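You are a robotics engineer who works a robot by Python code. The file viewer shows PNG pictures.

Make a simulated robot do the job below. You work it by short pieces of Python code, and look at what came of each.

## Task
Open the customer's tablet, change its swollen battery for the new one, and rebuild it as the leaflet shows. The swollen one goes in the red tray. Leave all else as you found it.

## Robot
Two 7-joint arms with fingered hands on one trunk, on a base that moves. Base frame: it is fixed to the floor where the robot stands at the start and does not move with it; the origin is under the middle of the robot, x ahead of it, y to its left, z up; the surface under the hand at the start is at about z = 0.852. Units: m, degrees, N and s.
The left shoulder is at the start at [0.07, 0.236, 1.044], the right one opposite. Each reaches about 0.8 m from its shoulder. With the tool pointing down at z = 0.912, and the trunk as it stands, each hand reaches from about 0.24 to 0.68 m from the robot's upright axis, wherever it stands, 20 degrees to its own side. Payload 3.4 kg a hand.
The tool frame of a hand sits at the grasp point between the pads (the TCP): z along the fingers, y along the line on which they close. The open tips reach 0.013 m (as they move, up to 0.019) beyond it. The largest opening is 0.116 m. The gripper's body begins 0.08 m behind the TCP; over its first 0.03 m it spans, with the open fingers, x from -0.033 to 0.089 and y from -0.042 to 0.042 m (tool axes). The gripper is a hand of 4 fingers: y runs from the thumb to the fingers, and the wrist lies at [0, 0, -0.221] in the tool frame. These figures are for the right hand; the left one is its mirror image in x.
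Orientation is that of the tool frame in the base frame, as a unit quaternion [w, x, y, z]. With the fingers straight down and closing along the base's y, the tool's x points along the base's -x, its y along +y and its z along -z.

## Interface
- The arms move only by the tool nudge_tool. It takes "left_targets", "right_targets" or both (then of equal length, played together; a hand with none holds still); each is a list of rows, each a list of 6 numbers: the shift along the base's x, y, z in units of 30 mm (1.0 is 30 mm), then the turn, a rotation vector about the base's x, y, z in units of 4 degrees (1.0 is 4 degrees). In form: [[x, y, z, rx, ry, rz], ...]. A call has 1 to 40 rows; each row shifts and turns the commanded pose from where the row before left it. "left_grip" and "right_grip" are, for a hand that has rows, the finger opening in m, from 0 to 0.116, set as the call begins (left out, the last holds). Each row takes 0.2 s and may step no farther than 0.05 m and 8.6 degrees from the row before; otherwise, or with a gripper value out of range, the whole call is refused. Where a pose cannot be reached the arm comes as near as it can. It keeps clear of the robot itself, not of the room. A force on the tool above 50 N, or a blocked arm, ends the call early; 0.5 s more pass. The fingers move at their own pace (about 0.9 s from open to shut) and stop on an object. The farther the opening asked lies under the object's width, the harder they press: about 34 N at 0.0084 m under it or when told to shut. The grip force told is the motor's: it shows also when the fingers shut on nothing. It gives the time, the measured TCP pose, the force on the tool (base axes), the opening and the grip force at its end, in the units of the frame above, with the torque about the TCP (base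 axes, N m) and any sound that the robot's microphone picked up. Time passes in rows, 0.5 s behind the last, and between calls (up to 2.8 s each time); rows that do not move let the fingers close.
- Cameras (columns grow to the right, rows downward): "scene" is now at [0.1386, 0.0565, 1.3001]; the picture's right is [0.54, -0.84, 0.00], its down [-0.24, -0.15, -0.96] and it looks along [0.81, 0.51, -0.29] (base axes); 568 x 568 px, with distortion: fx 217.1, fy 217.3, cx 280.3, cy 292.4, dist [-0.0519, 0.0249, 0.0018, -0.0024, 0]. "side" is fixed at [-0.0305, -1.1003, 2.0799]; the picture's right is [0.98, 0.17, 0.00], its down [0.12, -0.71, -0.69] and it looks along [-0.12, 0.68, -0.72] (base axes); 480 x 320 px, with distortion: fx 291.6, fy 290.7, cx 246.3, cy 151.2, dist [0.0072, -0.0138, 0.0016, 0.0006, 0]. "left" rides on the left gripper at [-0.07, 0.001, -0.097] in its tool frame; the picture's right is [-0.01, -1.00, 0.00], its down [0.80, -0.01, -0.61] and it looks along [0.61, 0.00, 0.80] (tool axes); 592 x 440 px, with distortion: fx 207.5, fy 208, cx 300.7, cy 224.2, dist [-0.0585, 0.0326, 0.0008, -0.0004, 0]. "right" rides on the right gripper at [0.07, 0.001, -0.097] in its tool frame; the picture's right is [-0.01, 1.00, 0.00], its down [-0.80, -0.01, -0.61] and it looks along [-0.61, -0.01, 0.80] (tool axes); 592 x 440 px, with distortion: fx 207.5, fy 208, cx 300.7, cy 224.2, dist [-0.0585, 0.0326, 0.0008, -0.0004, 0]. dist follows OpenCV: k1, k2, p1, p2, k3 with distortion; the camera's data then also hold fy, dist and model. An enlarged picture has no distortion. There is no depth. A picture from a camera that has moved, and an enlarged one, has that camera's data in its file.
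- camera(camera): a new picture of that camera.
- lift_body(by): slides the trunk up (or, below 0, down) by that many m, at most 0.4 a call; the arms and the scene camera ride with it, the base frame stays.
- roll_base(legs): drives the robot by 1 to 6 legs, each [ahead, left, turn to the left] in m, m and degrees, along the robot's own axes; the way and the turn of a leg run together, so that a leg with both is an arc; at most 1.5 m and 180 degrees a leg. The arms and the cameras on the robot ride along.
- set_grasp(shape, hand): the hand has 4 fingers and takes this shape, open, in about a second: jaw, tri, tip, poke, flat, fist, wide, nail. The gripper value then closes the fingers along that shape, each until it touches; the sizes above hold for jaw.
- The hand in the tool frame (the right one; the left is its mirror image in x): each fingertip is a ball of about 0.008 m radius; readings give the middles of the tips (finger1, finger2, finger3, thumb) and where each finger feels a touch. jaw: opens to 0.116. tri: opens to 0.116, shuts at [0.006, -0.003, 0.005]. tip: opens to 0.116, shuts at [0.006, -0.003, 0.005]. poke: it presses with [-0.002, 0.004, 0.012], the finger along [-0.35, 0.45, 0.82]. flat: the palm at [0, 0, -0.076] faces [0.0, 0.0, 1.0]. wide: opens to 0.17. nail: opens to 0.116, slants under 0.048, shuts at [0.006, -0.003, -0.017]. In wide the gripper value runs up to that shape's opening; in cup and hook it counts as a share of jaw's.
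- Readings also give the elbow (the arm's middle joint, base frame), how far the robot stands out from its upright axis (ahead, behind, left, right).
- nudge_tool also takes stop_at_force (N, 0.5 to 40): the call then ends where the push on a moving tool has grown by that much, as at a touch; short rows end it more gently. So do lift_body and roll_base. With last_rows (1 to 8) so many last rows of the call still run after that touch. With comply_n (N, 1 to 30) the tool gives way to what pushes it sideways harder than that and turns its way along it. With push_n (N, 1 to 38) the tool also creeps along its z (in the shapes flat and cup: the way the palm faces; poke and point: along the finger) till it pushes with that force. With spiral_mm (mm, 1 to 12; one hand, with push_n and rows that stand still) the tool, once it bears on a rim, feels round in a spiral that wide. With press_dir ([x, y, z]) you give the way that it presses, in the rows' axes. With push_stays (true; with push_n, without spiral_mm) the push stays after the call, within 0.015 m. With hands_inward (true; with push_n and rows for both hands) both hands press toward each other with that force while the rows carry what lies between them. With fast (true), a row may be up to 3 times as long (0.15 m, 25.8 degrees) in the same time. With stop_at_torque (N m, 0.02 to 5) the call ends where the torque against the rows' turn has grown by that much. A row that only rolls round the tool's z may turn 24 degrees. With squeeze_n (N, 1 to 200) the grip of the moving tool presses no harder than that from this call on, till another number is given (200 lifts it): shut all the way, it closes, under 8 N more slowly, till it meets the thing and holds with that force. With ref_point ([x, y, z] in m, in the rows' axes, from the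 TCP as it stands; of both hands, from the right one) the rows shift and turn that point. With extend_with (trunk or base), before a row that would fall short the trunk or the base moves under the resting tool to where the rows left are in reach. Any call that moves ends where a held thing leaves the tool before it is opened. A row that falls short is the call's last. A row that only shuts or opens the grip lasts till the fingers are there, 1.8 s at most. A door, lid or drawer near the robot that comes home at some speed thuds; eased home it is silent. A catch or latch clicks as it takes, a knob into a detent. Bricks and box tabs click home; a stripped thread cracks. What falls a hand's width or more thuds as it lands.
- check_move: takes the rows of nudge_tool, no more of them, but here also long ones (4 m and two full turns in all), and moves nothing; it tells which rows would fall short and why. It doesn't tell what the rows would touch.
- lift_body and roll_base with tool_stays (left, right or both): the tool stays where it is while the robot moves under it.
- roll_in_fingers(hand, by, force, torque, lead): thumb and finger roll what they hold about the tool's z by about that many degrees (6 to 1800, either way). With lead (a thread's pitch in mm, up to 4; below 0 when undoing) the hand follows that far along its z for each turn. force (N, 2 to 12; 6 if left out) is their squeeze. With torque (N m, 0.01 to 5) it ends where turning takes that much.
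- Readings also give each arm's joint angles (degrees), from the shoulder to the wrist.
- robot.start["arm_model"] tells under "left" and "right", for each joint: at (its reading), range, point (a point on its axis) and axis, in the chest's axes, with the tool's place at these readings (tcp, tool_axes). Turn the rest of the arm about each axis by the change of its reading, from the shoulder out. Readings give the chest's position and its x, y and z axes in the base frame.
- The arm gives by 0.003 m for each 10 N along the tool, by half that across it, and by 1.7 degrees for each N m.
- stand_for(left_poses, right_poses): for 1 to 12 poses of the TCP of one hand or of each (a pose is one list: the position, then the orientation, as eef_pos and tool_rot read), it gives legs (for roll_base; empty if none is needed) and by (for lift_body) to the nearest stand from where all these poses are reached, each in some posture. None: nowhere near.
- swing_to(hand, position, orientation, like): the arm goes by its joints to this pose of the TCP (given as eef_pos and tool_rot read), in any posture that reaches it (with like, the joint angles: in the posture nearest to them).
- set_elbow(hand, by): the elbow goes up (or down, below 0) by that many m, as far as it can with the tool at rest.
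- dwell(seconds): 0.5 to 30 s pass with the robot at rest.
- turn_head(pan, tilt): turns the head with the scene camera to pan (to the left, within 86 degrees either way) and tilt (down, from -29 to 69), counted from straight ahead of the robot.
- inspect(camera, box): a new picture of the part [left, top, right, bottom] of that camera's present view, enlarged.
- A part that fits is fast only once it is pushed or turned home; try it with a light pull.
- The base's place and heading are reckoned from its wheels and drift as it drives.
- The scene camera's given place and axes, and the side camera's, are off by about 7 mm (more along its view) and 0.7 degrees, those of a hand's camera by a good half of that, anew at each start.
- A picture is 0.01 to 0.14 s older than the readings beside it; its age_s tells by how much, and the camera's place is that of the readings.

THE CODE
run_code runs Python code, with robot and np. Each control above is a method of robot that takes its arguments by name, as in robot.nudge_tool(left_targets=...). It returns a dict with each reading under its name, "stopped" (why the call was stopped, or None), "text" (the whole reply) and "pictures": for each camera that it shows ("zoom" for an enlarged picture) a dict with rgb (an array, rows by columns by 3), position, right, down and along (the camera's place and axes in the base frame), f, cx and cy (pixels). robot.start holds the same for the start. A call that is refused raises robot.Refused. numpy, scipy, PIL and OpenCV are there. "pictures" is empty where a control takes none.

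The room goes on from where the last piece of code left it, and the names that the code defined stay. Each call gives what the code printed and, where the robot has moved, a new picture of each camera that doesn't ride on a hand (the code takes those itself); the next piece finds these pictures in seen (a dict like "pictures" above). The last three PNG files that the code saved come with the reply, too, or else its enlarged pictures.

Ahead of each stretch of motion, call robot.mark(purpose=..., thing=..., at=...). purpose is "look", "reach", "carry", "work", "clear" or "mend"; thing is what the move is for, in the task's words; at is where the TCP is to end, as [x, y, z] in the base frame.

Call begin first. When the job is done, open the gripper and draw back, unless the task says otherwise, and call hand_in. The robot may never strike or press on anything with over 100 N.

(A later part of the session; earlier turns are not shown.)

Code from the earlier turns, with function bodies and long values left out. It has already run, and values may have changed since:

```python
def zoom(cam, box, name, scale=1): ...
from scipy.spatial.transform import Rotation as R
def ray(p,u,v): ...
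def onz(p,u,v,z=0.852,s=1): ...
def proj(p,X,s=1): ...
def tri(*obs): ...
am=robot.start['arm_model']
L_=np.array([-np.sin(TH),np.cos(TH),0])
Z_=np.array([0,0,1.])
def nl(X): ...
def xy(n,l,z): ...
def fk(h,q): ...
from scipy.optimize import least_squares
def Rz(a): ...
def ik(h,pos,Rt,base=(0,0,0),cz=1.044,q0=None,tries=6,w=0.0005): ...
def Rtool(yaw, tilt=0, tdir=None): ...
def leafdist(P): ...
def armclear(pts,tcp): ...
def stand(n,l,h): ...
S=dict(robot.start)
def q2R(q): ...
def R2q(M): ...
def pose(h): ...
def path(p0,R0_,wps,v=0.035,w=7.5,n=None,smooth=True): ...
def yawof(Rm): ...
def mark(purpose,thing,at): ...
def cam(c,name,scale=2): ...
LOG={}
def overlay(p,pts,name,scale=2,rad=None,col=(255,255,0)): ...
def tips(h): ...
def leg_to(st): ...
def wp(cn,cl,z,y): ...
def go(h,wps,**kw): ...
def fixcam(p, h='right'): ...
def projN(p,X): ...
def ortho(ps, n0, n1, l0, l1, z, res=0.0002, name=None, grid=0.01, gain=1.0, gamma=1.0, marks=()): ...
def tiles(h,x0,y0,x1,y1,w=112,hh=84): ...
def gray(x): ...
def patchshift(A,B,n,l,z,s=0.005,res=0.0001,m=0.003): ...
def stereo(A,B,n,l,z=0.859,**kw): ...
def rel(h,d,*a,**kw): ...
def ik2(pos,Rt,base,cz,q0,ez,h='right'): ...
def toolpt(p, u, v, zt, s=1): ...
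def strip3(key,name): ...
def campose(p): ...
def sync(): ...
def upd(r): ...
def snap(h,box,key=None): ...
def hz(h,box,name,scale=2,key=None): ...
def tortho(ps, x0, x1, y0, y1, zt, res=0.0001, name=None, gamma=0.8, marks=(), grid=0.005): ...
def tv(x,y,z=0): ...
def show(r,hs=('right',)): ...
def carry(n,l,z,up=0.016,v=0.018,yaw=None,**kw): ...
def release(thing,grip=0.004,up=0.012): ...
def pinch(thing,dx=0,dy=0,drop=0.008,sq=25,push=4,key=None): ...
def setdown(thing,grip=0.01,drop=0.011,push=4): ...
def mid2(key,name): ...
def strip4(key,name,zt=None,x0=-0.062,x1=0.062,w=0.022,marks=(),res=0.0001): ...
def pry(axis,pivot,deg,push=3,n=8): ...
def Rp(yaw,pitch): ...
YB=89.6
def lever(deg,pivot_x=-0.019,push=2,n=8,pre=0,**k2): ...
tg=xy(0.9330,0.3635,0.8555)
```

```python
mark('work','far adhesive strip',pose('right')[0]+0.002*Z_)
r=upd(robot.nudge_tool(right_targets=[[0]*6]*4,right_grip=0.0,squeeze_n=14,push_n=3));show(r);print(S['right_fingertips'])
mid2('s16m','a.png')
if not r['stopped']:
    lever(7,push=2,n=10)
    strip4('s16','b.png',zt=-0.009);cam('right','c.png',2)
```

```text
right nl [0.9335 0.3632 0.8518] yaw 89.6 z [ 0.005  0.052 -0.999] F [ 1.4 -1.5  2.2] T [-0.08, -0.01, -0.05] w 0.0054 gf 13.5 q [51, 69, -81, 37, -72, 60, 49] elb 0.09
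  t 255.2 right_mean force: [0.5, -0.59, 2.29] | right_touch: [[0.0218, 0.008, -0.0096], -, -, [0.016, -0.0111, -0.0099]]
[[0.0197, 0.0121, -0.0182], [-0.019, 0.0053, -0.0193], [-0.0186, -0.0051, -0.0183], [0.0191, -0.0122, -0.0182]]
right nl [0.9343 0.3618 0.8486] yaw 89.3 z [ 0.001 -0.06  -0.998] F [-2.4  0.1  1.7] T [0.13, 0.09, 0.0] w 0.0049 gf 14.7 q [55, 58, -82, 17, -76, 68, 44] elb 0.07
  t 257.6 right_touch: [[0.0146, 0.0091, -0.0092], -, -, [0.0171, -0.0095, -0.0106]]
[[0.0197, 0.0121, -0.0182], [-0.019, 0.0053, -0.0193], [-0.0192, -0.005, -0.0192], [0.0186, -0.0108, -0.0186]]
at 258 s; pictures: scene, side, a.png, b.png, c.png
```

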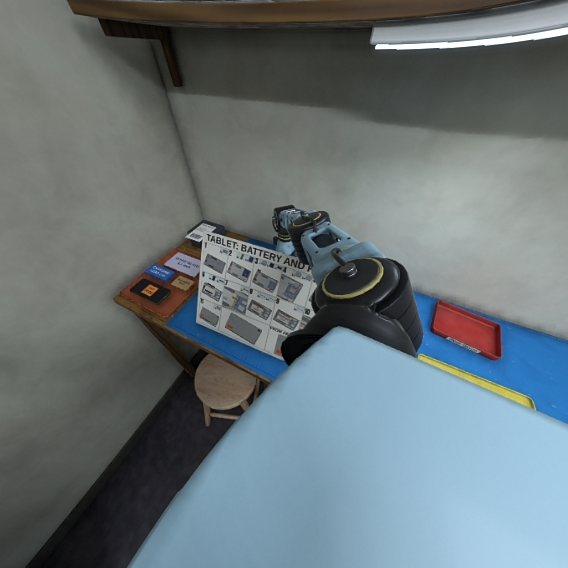

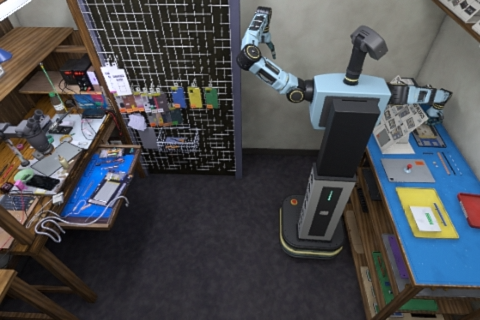

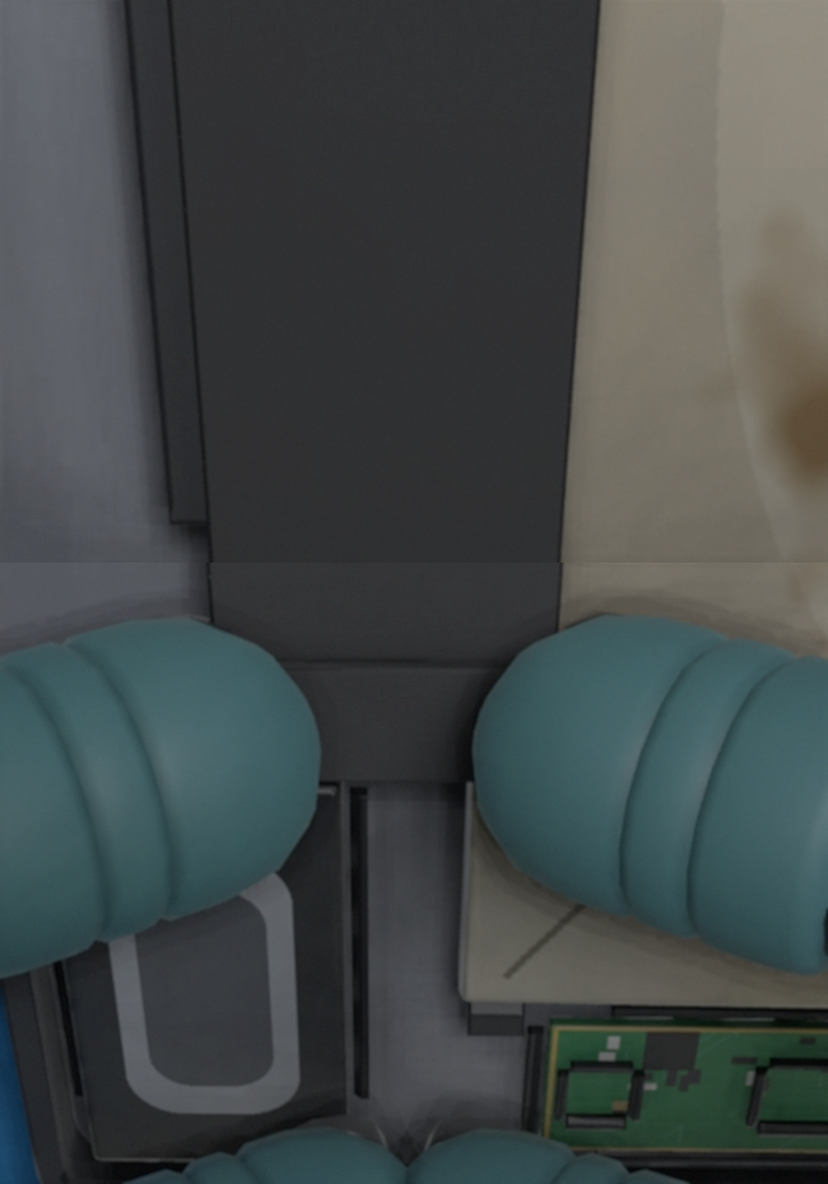

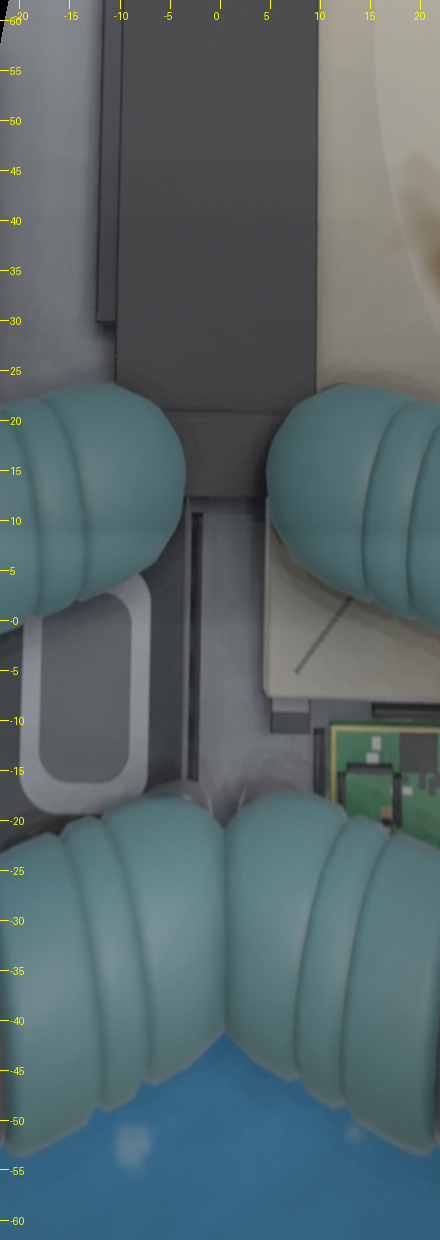

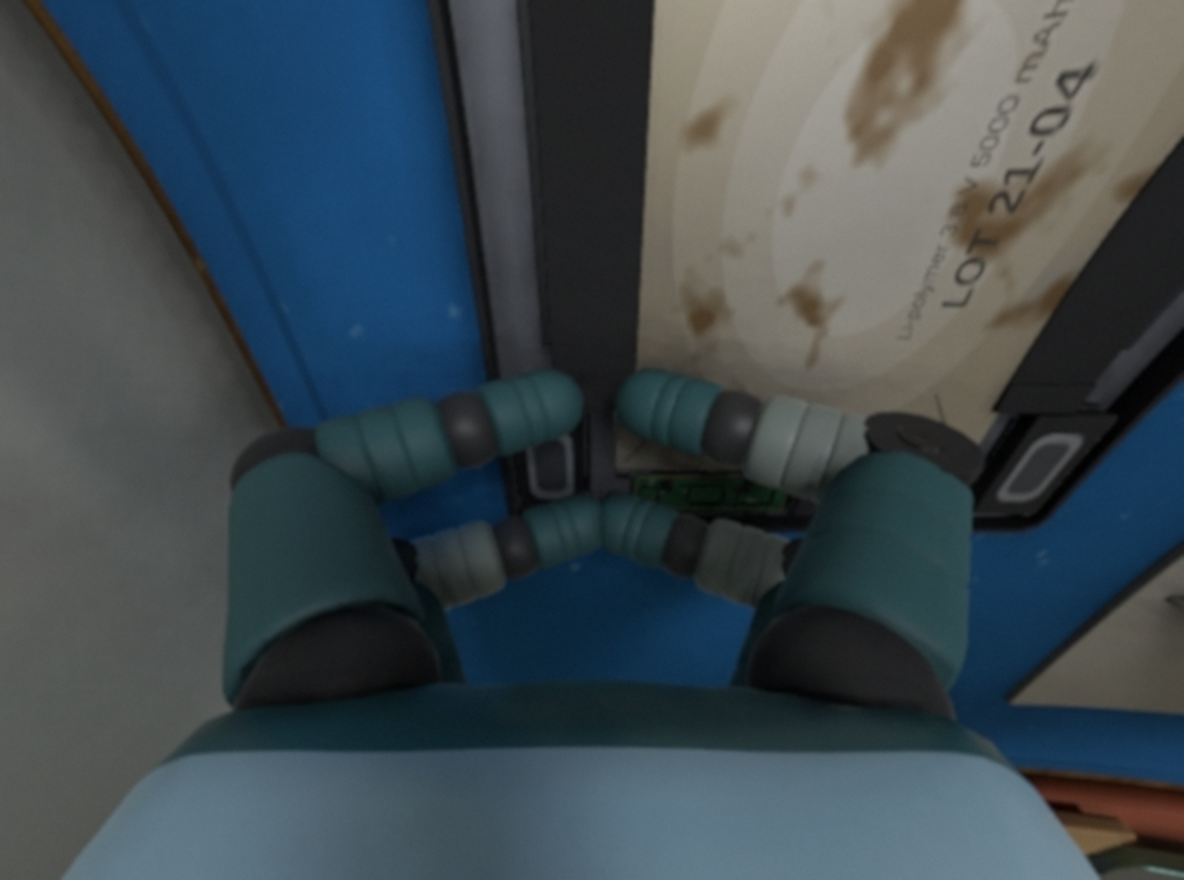

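```python
r=upd(robot.dwell(seconds=0.5));show(r);print(nl(np.array(S['right_wrist_torque'])),S['right_fingertips'],S['chest position'])
p=zoom('side',[365,65,465,155],'c.png',1.5)
p=zoom('scene',[250,190,350,290],'a.png',1.5)
mid2('s17m','b.png')
```

```text
right nl [0.9348 0.3617 0.8486] yaw 89.2 z [ 0.002 -0.062 -0.998] F [ 0.2 -1.1  1.4] T [0.05, 0.03, -0.07] w 0.0048 gf 14.5 q [55, 54, -80, 11, -77, 69, 41] elb 0.06
  t 258.2 right_mean force: [-0.98, -1.05, 1.29] | right_touch: [[0.0232, 0.0092, -0.0093], -, -, [0.0165, -0.0093, -0.0102]]
[ 0.0543  0.0213 -0.07  ] [[0.0197, 0.0121, -0.0182], [-0.019, 0.0053, -0.0193], [-0.0192, -0.005, -0.0192], [0.0186, -0.0108, -0.0186]] [0.2373, 0.056, 1.2769]
at 258 s; pictures: scene, side, c.png, a.png, b.png
```

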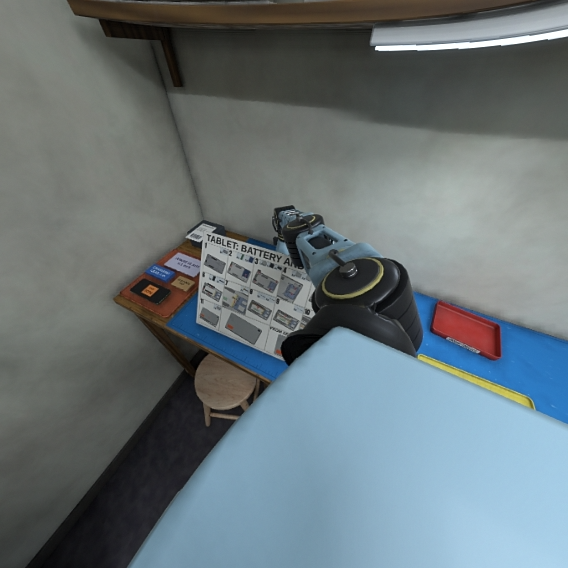

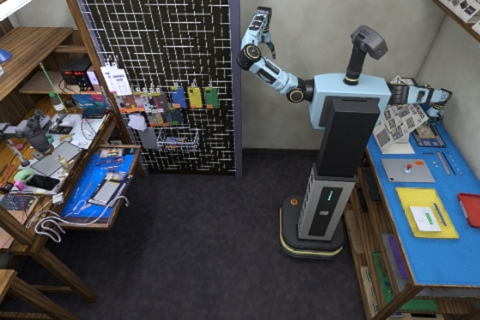

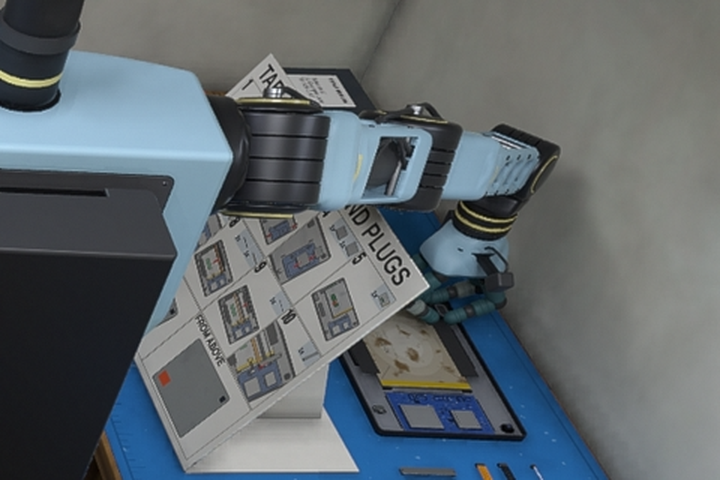

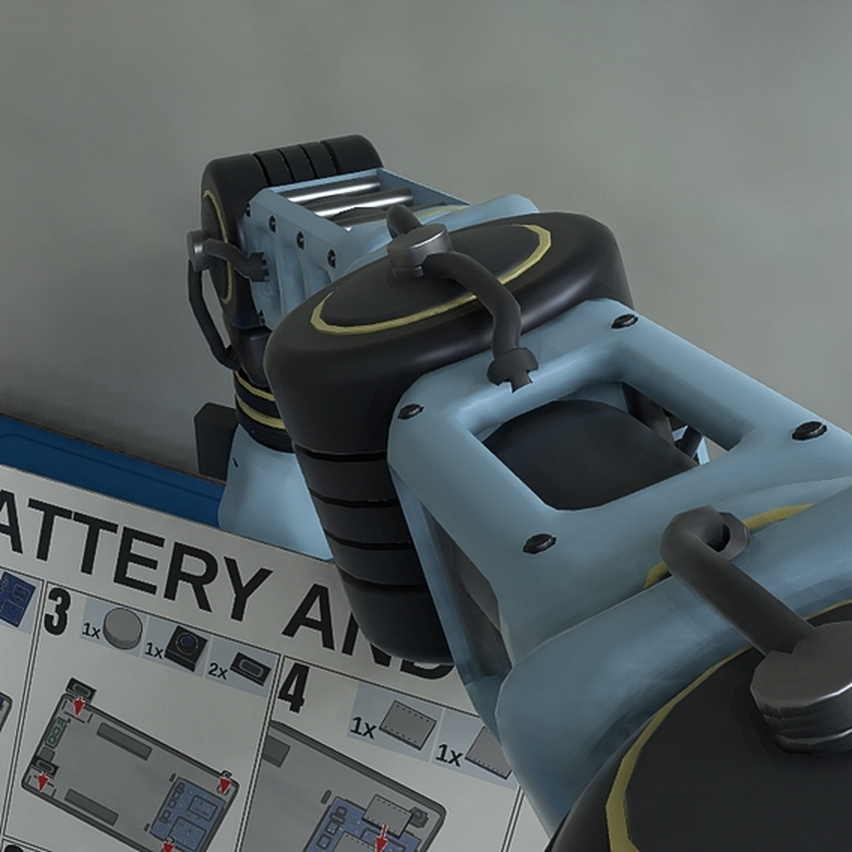

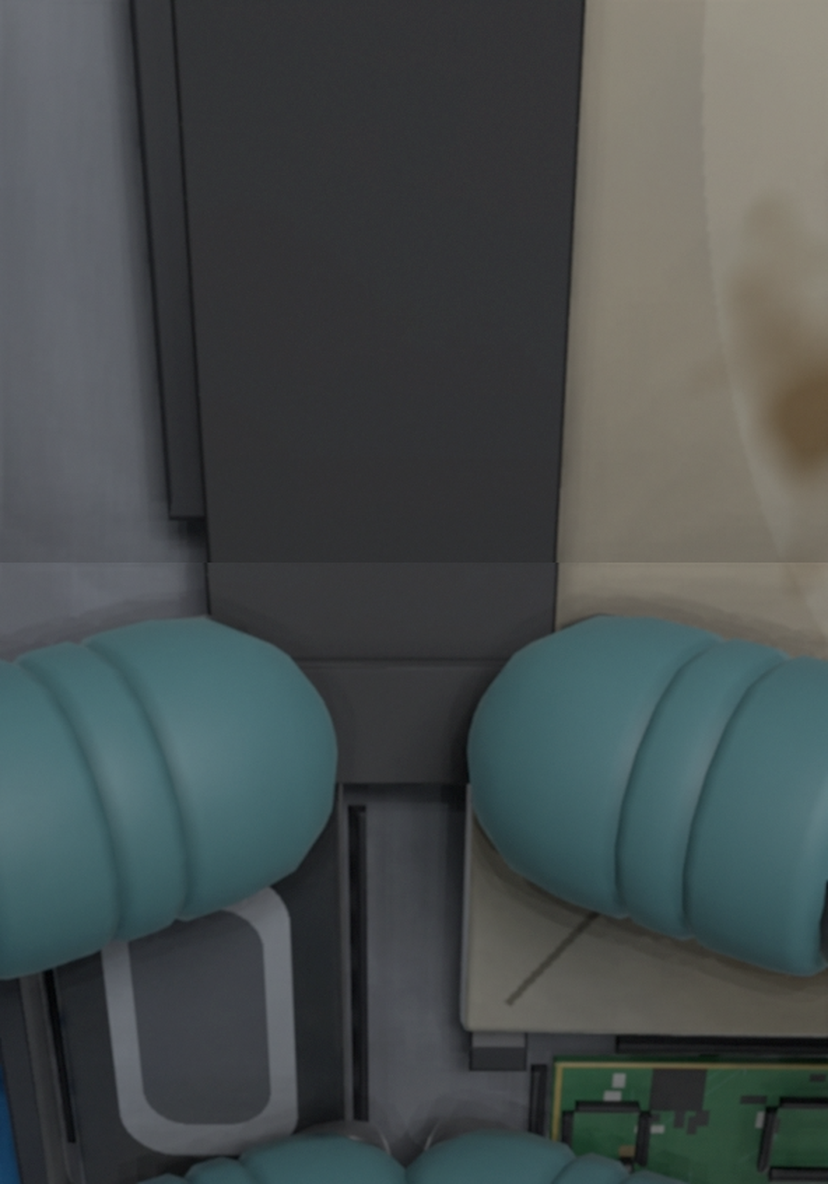

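```python
def ik3(pos,Rt,base,cz,q0,j3=-80,h='right'):
    B=Rz(base[2]);pl=B.T@(np.array(pos)-np.array([base[0],base[1],cz]));Rl=B.T@Rt
    rg=np.array(am[h]['range']);lo=rg[:,0]+1;hi=rg[:,1]-1
    def f(q):
        p,Rm,pts=fk(h,q)
        return np.r_[(p-pl)*10,R.from_matrix(Rm@Rl.T).as_rotvec()*2,(q[2]-j3)*0.001]
    s=least_squares(f,np.clip(np.array(q0,float),lo+.01,hi-.01),bounds=(lo,hi),max_nfev=80)
    p,Rm,pts=fk(h,s.x)
    return np.linalg.norm(s.fun[:6]),s.x,(B@pts.T).T+np.array([base[0],base[1],cz])
P,Rm=pose('right');b=tuple(S['robot x, y, heading']);q0=[55,60,-80,25,-77,69,41]
axp=np.cross(Rm[:,0],Z_);axp/=np.linalg.norm(axp)
print(nl(axp))
for dp,dr in[(0,0),(-3.4,0),(5,4),(5,5),(5,6),(6,7),(2,3)]:
    R1=R.from_rotvec(axp*np.radians(dp)-L_*np.radians(dr)).as_matrix()@Rm
    er,q,pts=ik3(P,R1,b,1.2765,q0)
    print(dp,dr,nl(R1[:,2]).round(3),round(er,4),q.round(0),'clr %.3f'%armclear(pts,P),nl(pts[3]).round(3))
print(nl(np.array(S['right_elbow'])))
```

```text
[-0.9999  0.0139  0.    ]
0 0 [ 0.002 -0.062 -0.998] 0.0192 [ 56.  55. -80.  11. -78.  70.  42.] clr 0.047 [0.696 0.214 1.179]
-3.4 0 [ 0.003 -0.002 -1.   ] 0.0 [ 53.  63. -80.  25. -75.  65.  46.] clr 0.065 [0.719 0.183 1.19 ]
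5 4 [ 0.07  -0.148 -0.986] 0.0181 [ 57.  52. -80.  11. -87.  70.  47.] clr 0.043 [0.689 0.223 1.177]
5 5 [ 0.087 -0.148 -0.985] 0.0 [ 57.  53. -80.  14. -88.  70.  49.] clr 0.045 [0.693 0.219 1.179]
5 6 [ 0.105 -0.148 -0.983] 0.0 [ 55.  58. -80.  23. -89.  69.  54.] clr 0.053 [0.706 0.203 1.184]
6 7 [ 0.121 -0.165 -0.979] 0.0 [ 56.  57. -80.  23. -91.  69.  55.] clr 0.052 [0.705 0.204 1.184]
2 3 [ 0.053 -0.096 -0.994] 0.0 [ 55.  58. -80.  20. -83.  68.  49.] clr 0.054 [0.706 0.203 1.184]
[0.6966 0.2142 1.181 ]
at 258 s; pictures: none, as the robot has not moved
```

```python
mark('work','far adhesive strip',pose('right')[0]+0.001*Z_)
P,Rm=pose('right')
def rr(dp,dr): return [0,0,0]+[float(a) for a in (axp*dp-L_*dr)/4]
rows=[rr(0.15,0.6)]*3+[rr(0.5,0.6)]*6+[[0]*6]*2
r=upd(robot.nudge_tool(right_targets=rows,ref_point=[float(a) for a in Rm@np.array([-0.019,-0.003,-0.010])],push_n=2,press_dir=[0,0,-1]));show(r);print(S['right_fingertips'],nl(np.array(S['right_wrist_torque'])))
strip4('s18','b.png',zt=-0.009);cam('right','c.png',2)
mid2('s18m','a.png')
```

```text
right nl [0.9367 0.3621 0.849 ] yaw 89.7 z [ 0.096 -0.124 -0.988] F [-0.5  0.1  2.2] T [0.09, 0.0, 0.0] w 0.0045 gf 14.0 q [56, 62, -84, 30, -84, 66, 55] elb 0.07
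  t 260.5 right_mean force: [-0.93, 0.24, 2.13] | right_touch: [[0.0186, 0.0088, -0.0101], -, -, [0.0171, -0.0104, -0.0102]]
[[0.0194, 0.0105, -0.0179], [-0.019, 0.0053, -0.0193], [-0.0192, -0.005, -0.0192], [0.0188, -0.0108, -0.0184]] [ 0.0888 -0.0149  0.    ]
at 261 s; pictures: scene, side, b.png, c.png, a.png
```

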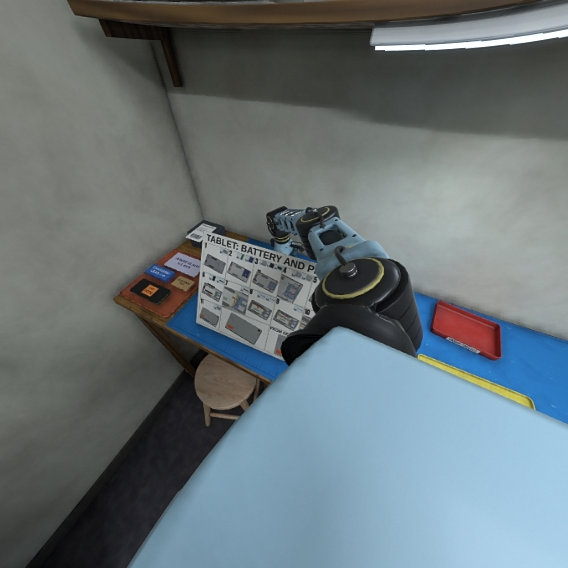

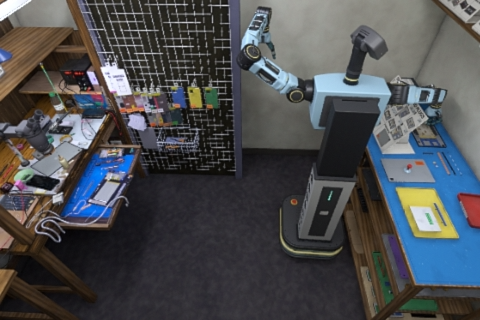

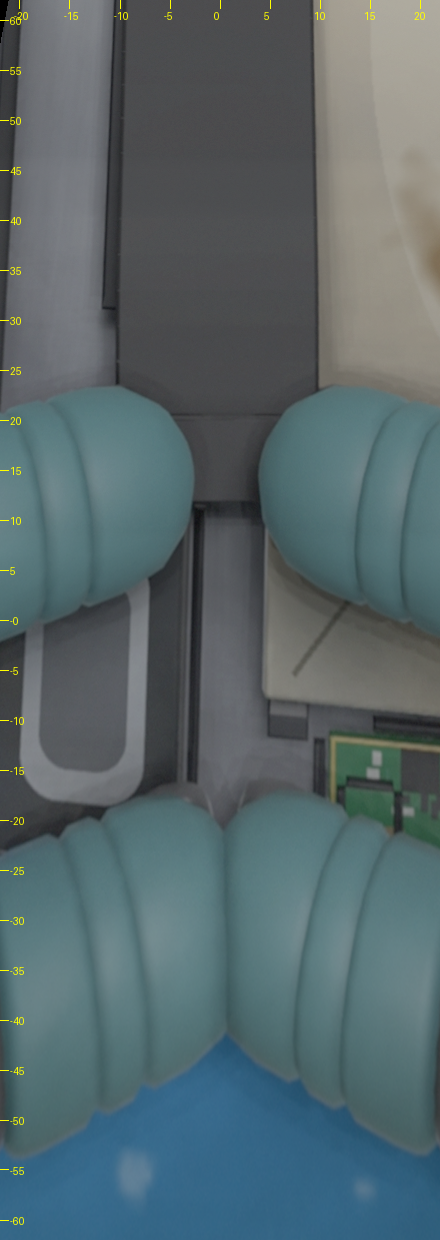

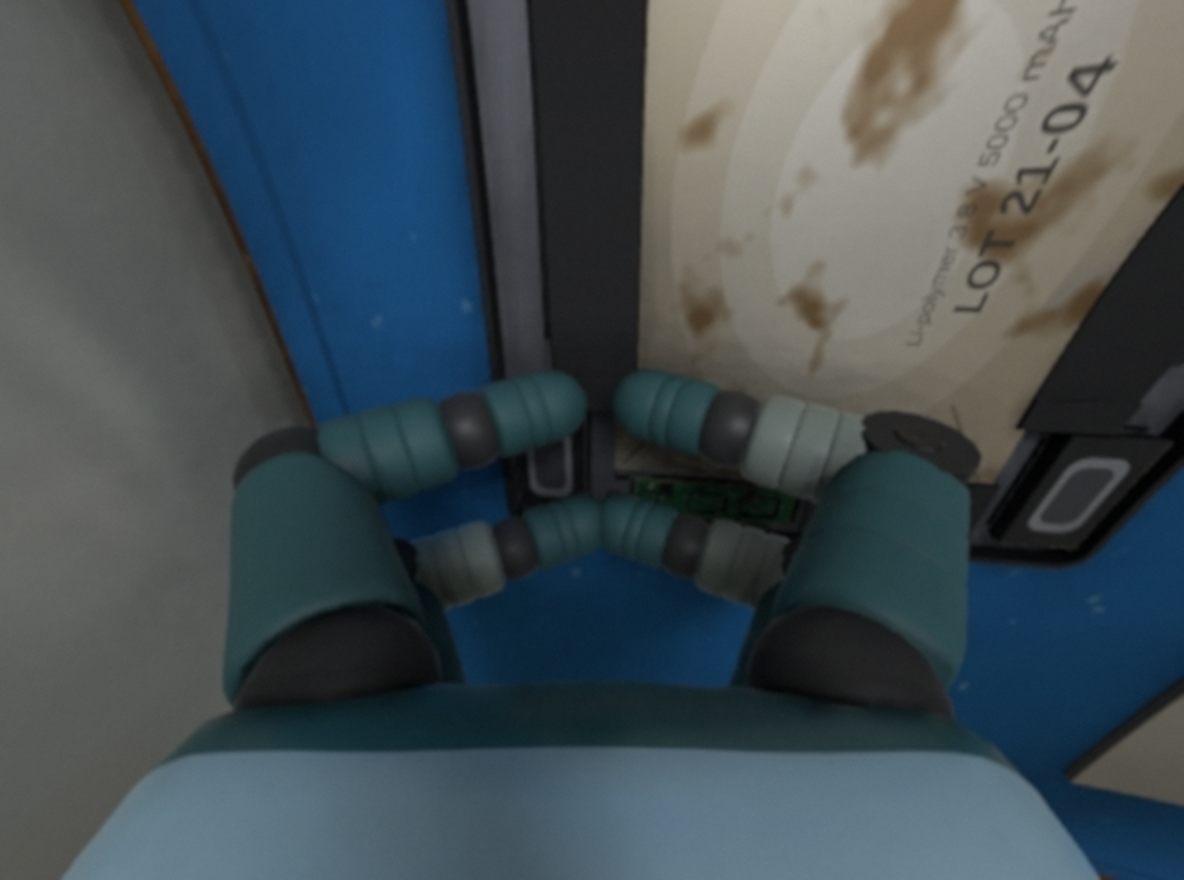

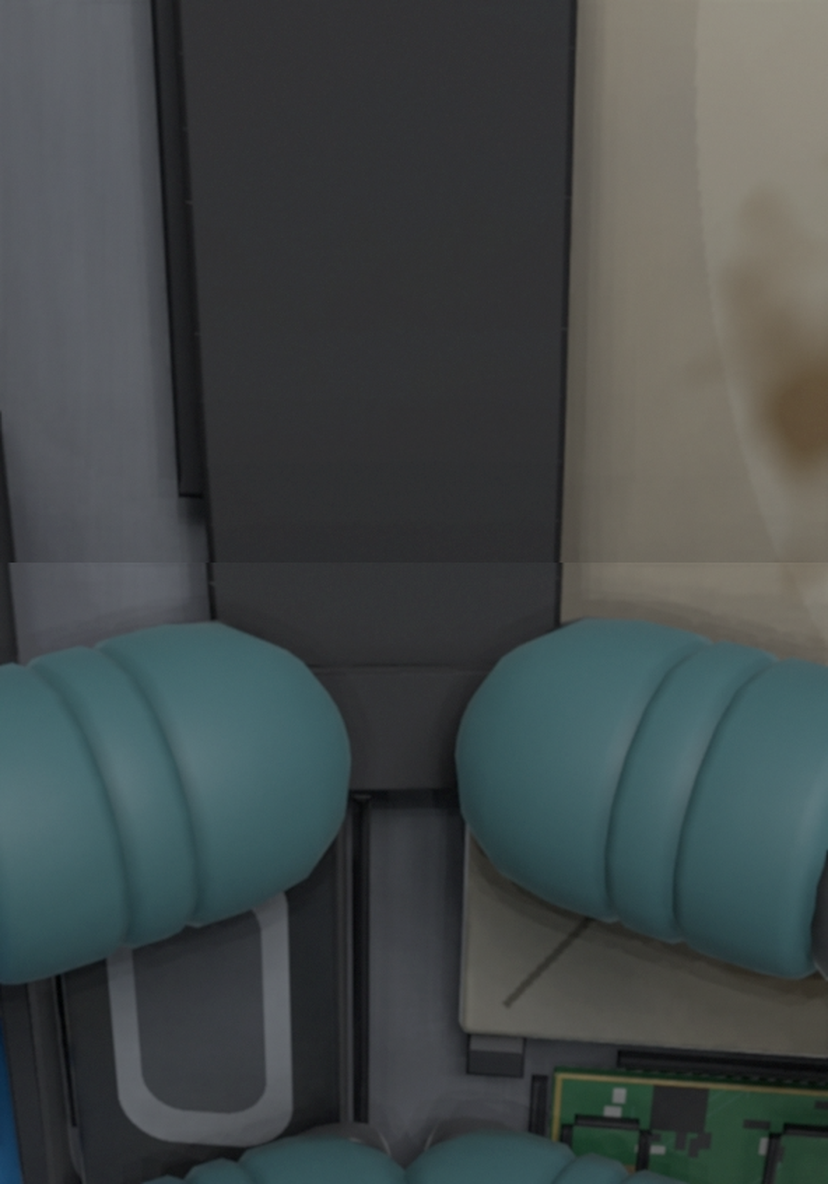

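```python
mark('carry','far adhesive strip',pose('right')[0]+0.014*Z_)
r=rel('right',[0,0,0.014],7,hold=2,stop_at_force=4.2);print(S['right_fingertips'])
strip3('s19','a.png');cam('right','b.png',2)
p=zoom('side',[400,115,460,160],'c.png',2)
```

```text
right nl [0.936  0.3627 0.8633] yaw 89.7 z [ 0.094 -0.124 -0.988] F [ 1.3  1.2 -0.3] T [0.04, 0.02, 0.0] w 0.0044 gf 13.6 q [57, 65, -85, 35, -85, 67, 58] elb 0.08
  t 262.5 right_mean force: [-0.08, -0.27, -0.09] | right_touch: [[0.018, 0.0096, -0.0098], -, -, [0.0167, -0.0104, -0.0101]]
[[0.0194, 0.0105, -0.0179], [-0.019, 0.0053, -0.0193], [-0.0192, -0.005, -0.0192], [0.0188, -0.0108, -0.0184]]
at 263 s; pictures: scene, side, a.png, b.png, c.png
```

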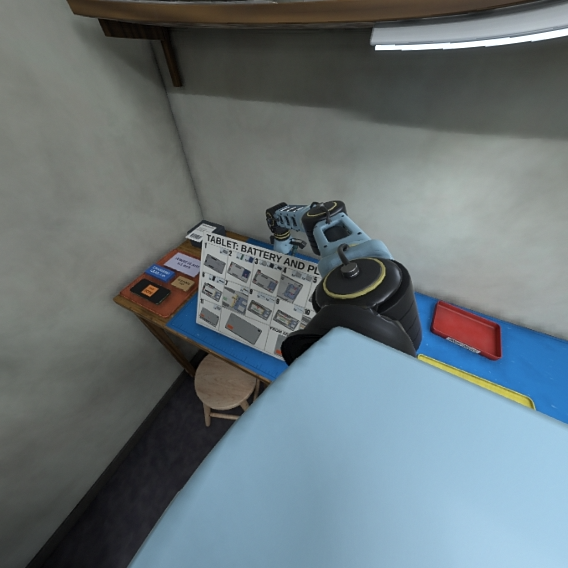

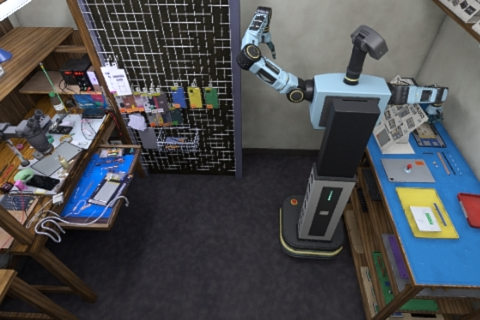

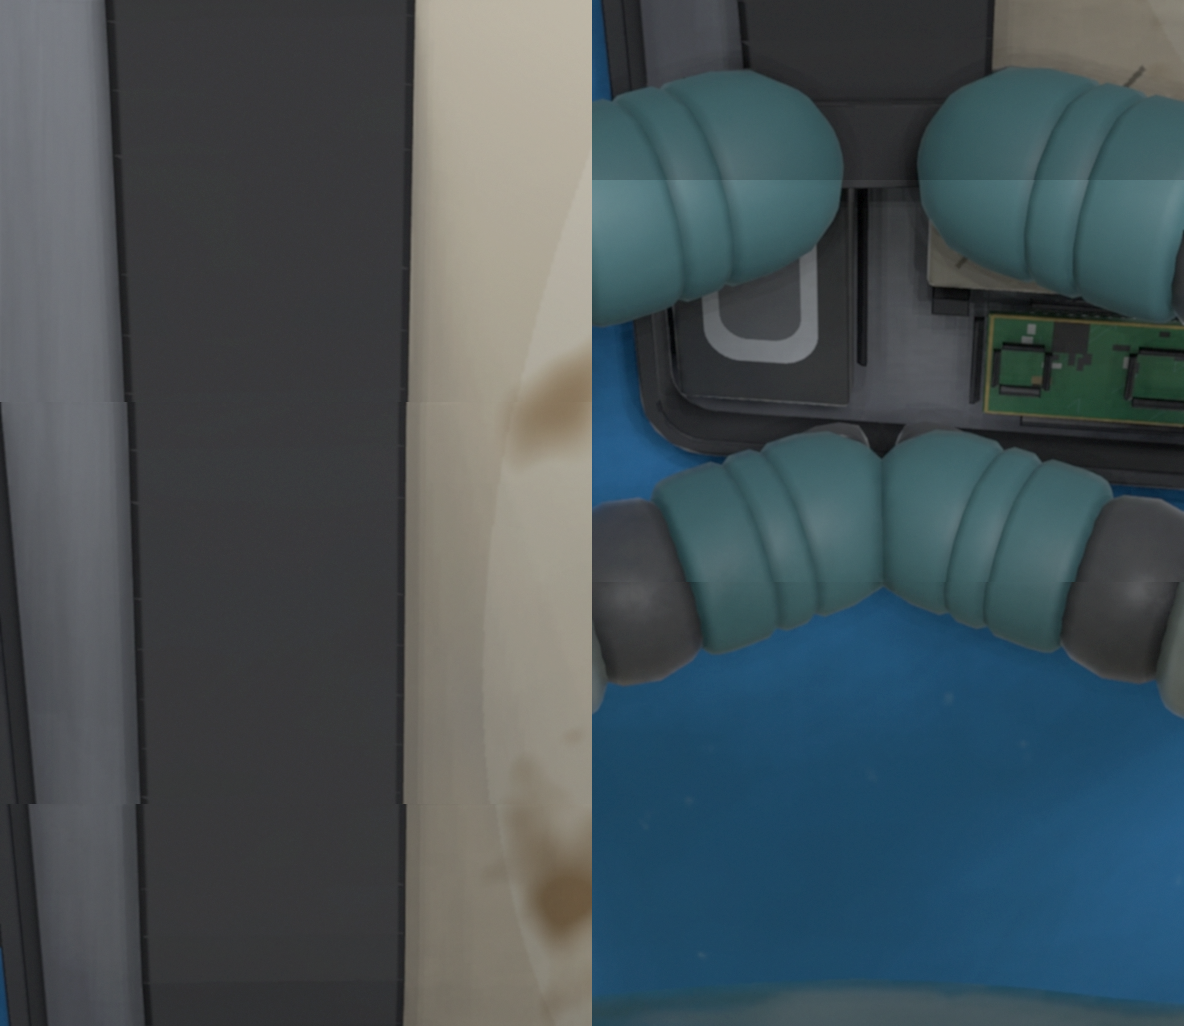

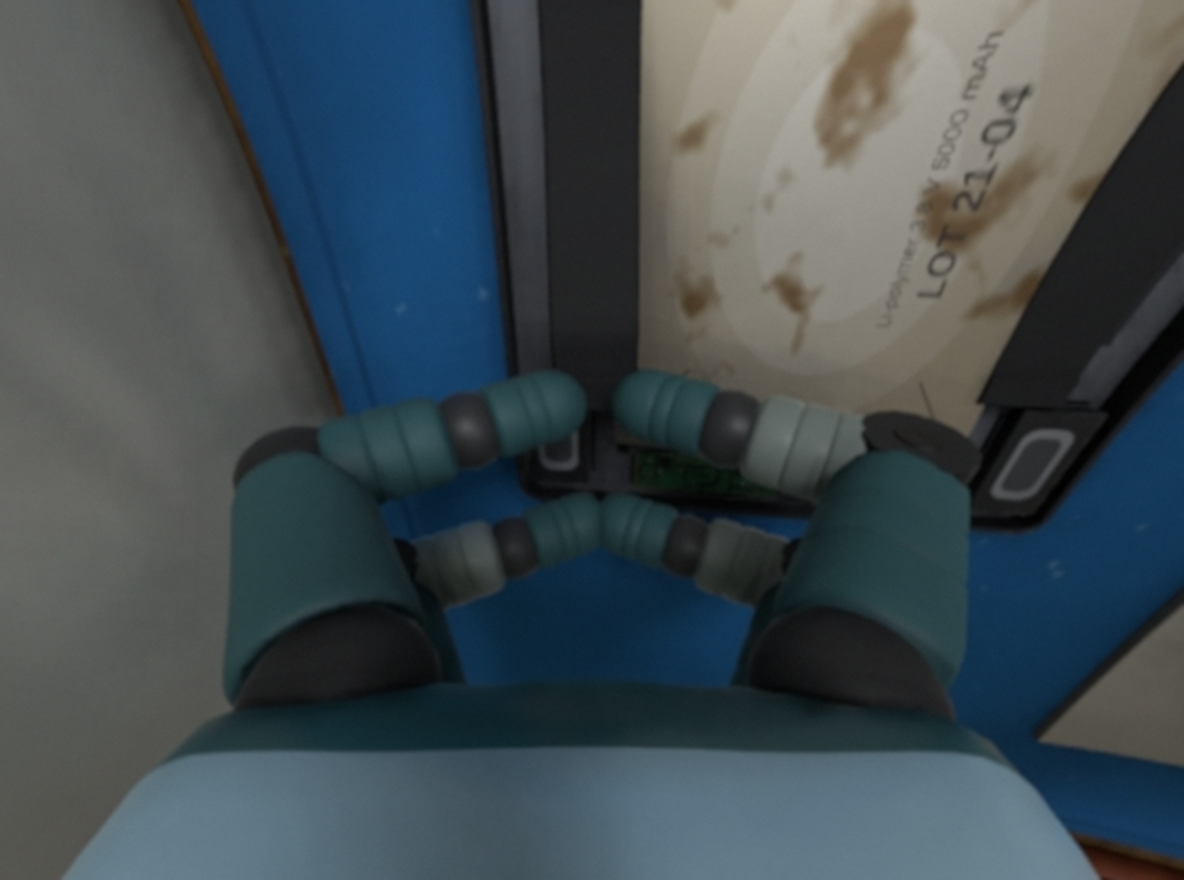

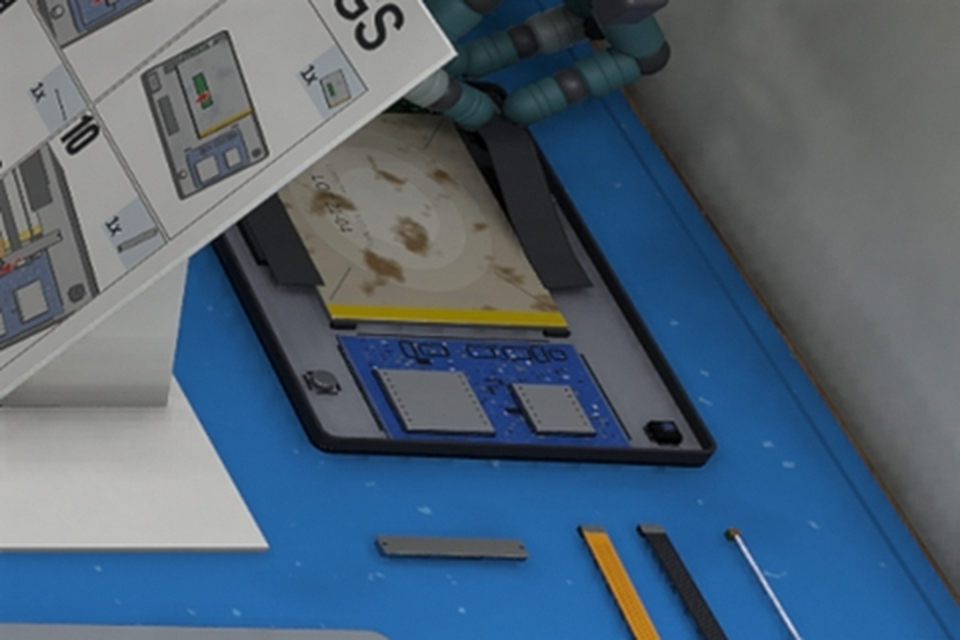

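```python
p=zoom('side',[422,118,446,138],'c.png',2)
ps=tiles('right',200,0,400,250,w=150,hh=112);LOG['s20']=ps
ortho(ps,0.90,0.97,0.24,0.40,0.860,0.00014,'a.png',gamma=0.6)
```

```text
at 263 s; pictures: c.png, a.png
```

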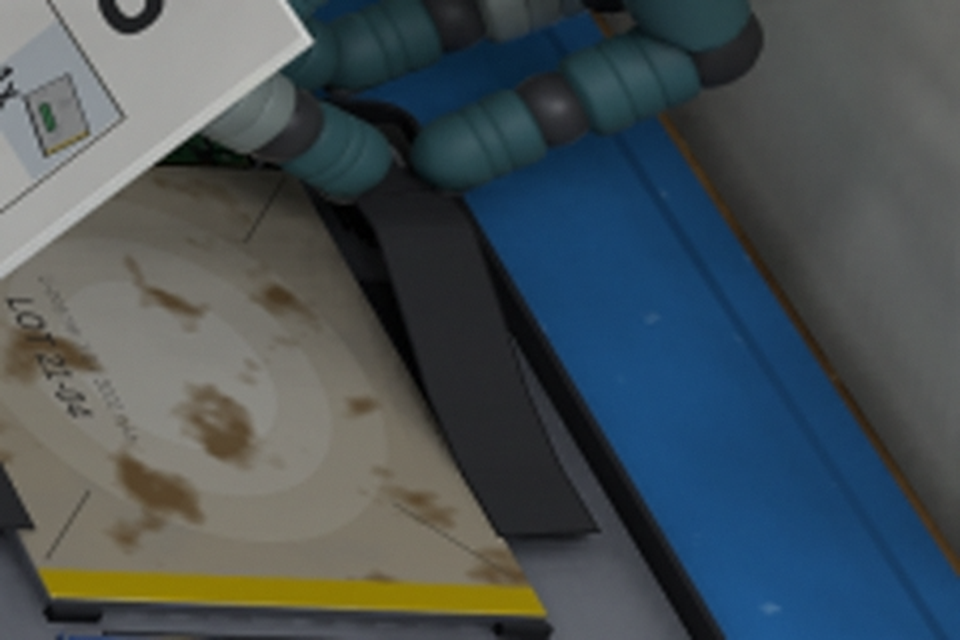

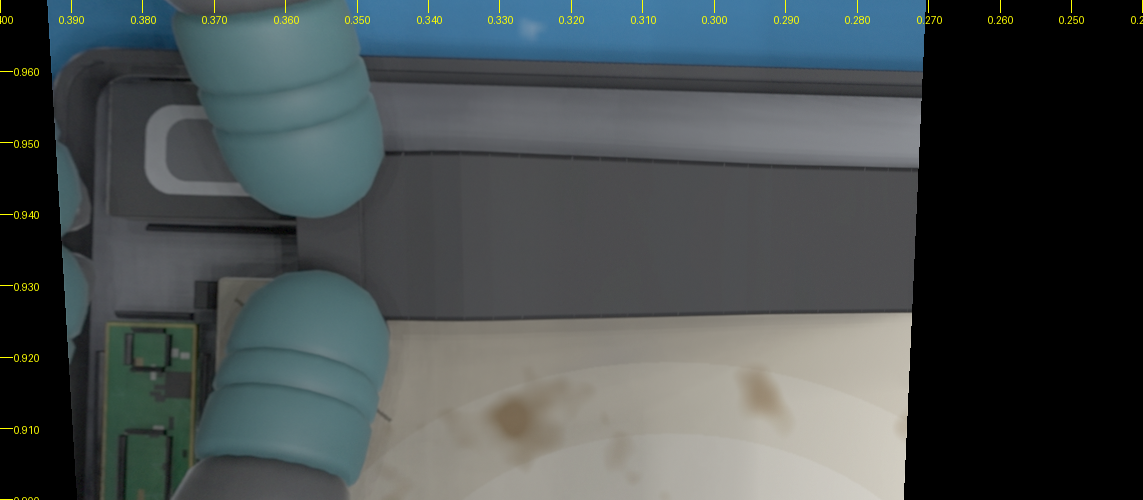

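```python
tg=xy(0.9345,0.353,0.890)
mark('work','far adhesive strip',tg)
go('right',[(tg,Rp(YB,7))],v=0.004,w=1.5,hold=2,stop_at_force=2.6)
cam('right','b.png',2)
p=zoom('side',[415,108,451,138],'c.png',2)
```

```text
right nl [0.9335 0.3523 0.8893] yaw 89.4 z [-0.006 -0.128 -0.992] F [-0.9  0.5 -0.1] T [0.0, -0.01, -0.03] w 0.0044 gf 14.2 q [59, 67, -83, 33, -82, 74, 52] elb 0.10
  t 264.8 right_mean force: [0.66, 0.36, 0.34] | right_touch: [[0.0184, 0.0091, -0.0098], -, -, [0.0168, -0.0098, -0.0099]]
at 265 s; pictures: scene, side, b.png, c.png
```

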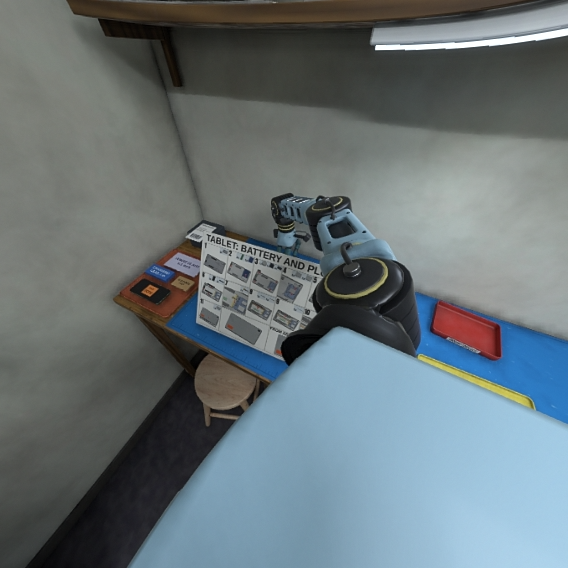

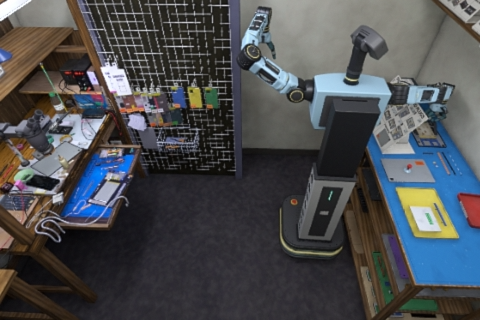

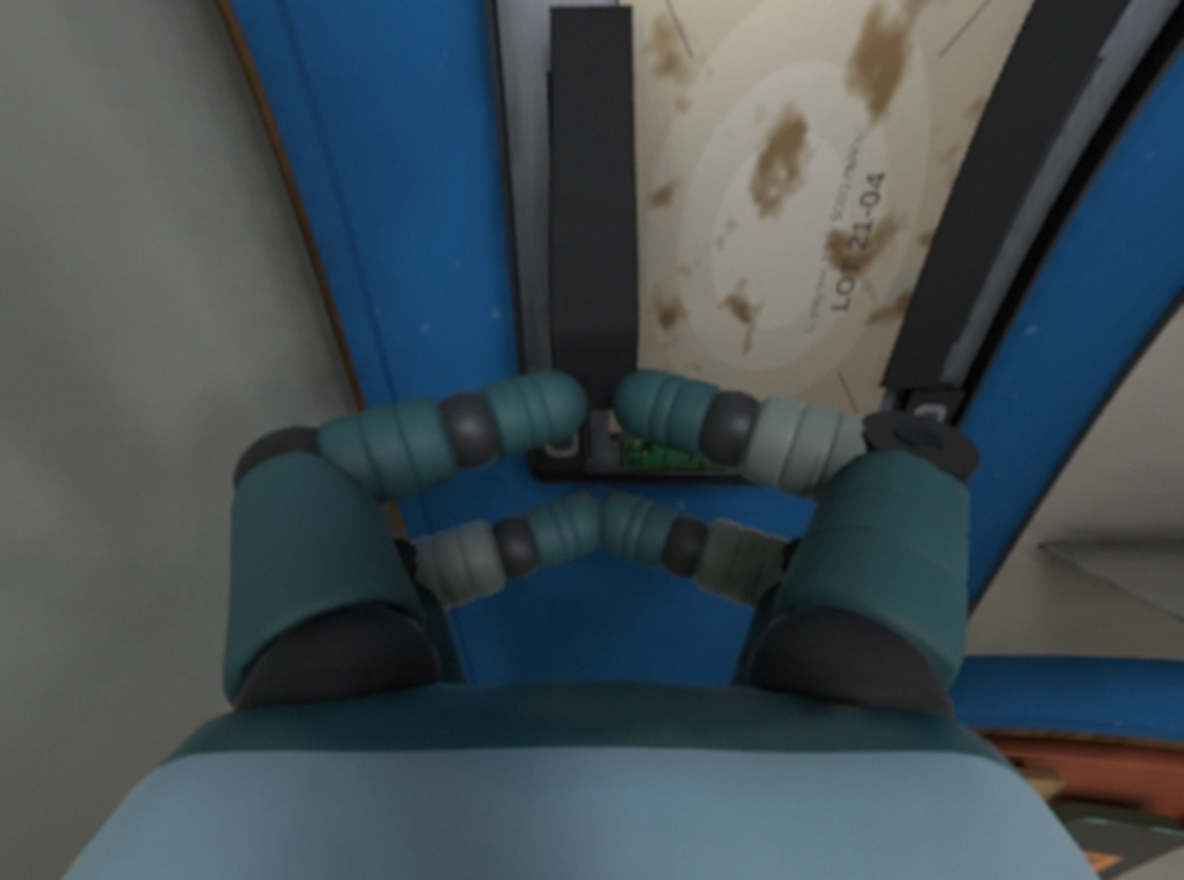

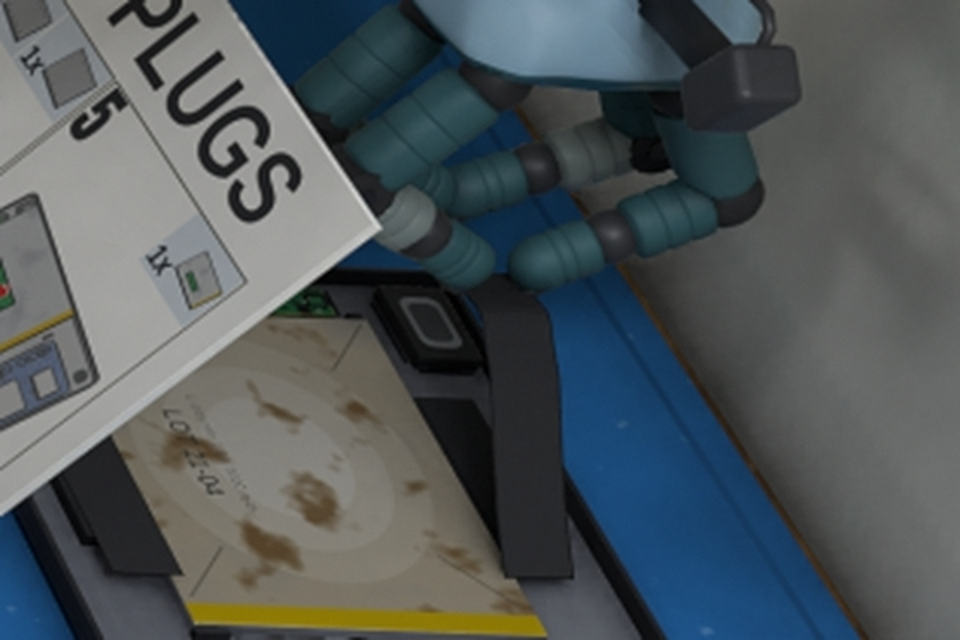

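```python
ps=[snap('side',b) for b in ([370,140,450,195],[410,140,480,195],[385,175,465,230],[410,175,480,230])]
ortho(ps,0.52,1.03,-0.46,0.16,0.853,0.0006,'a.png',grid=0.05,gamma=0.8);0
```

```text
at 265 s; pictures: a.png
```

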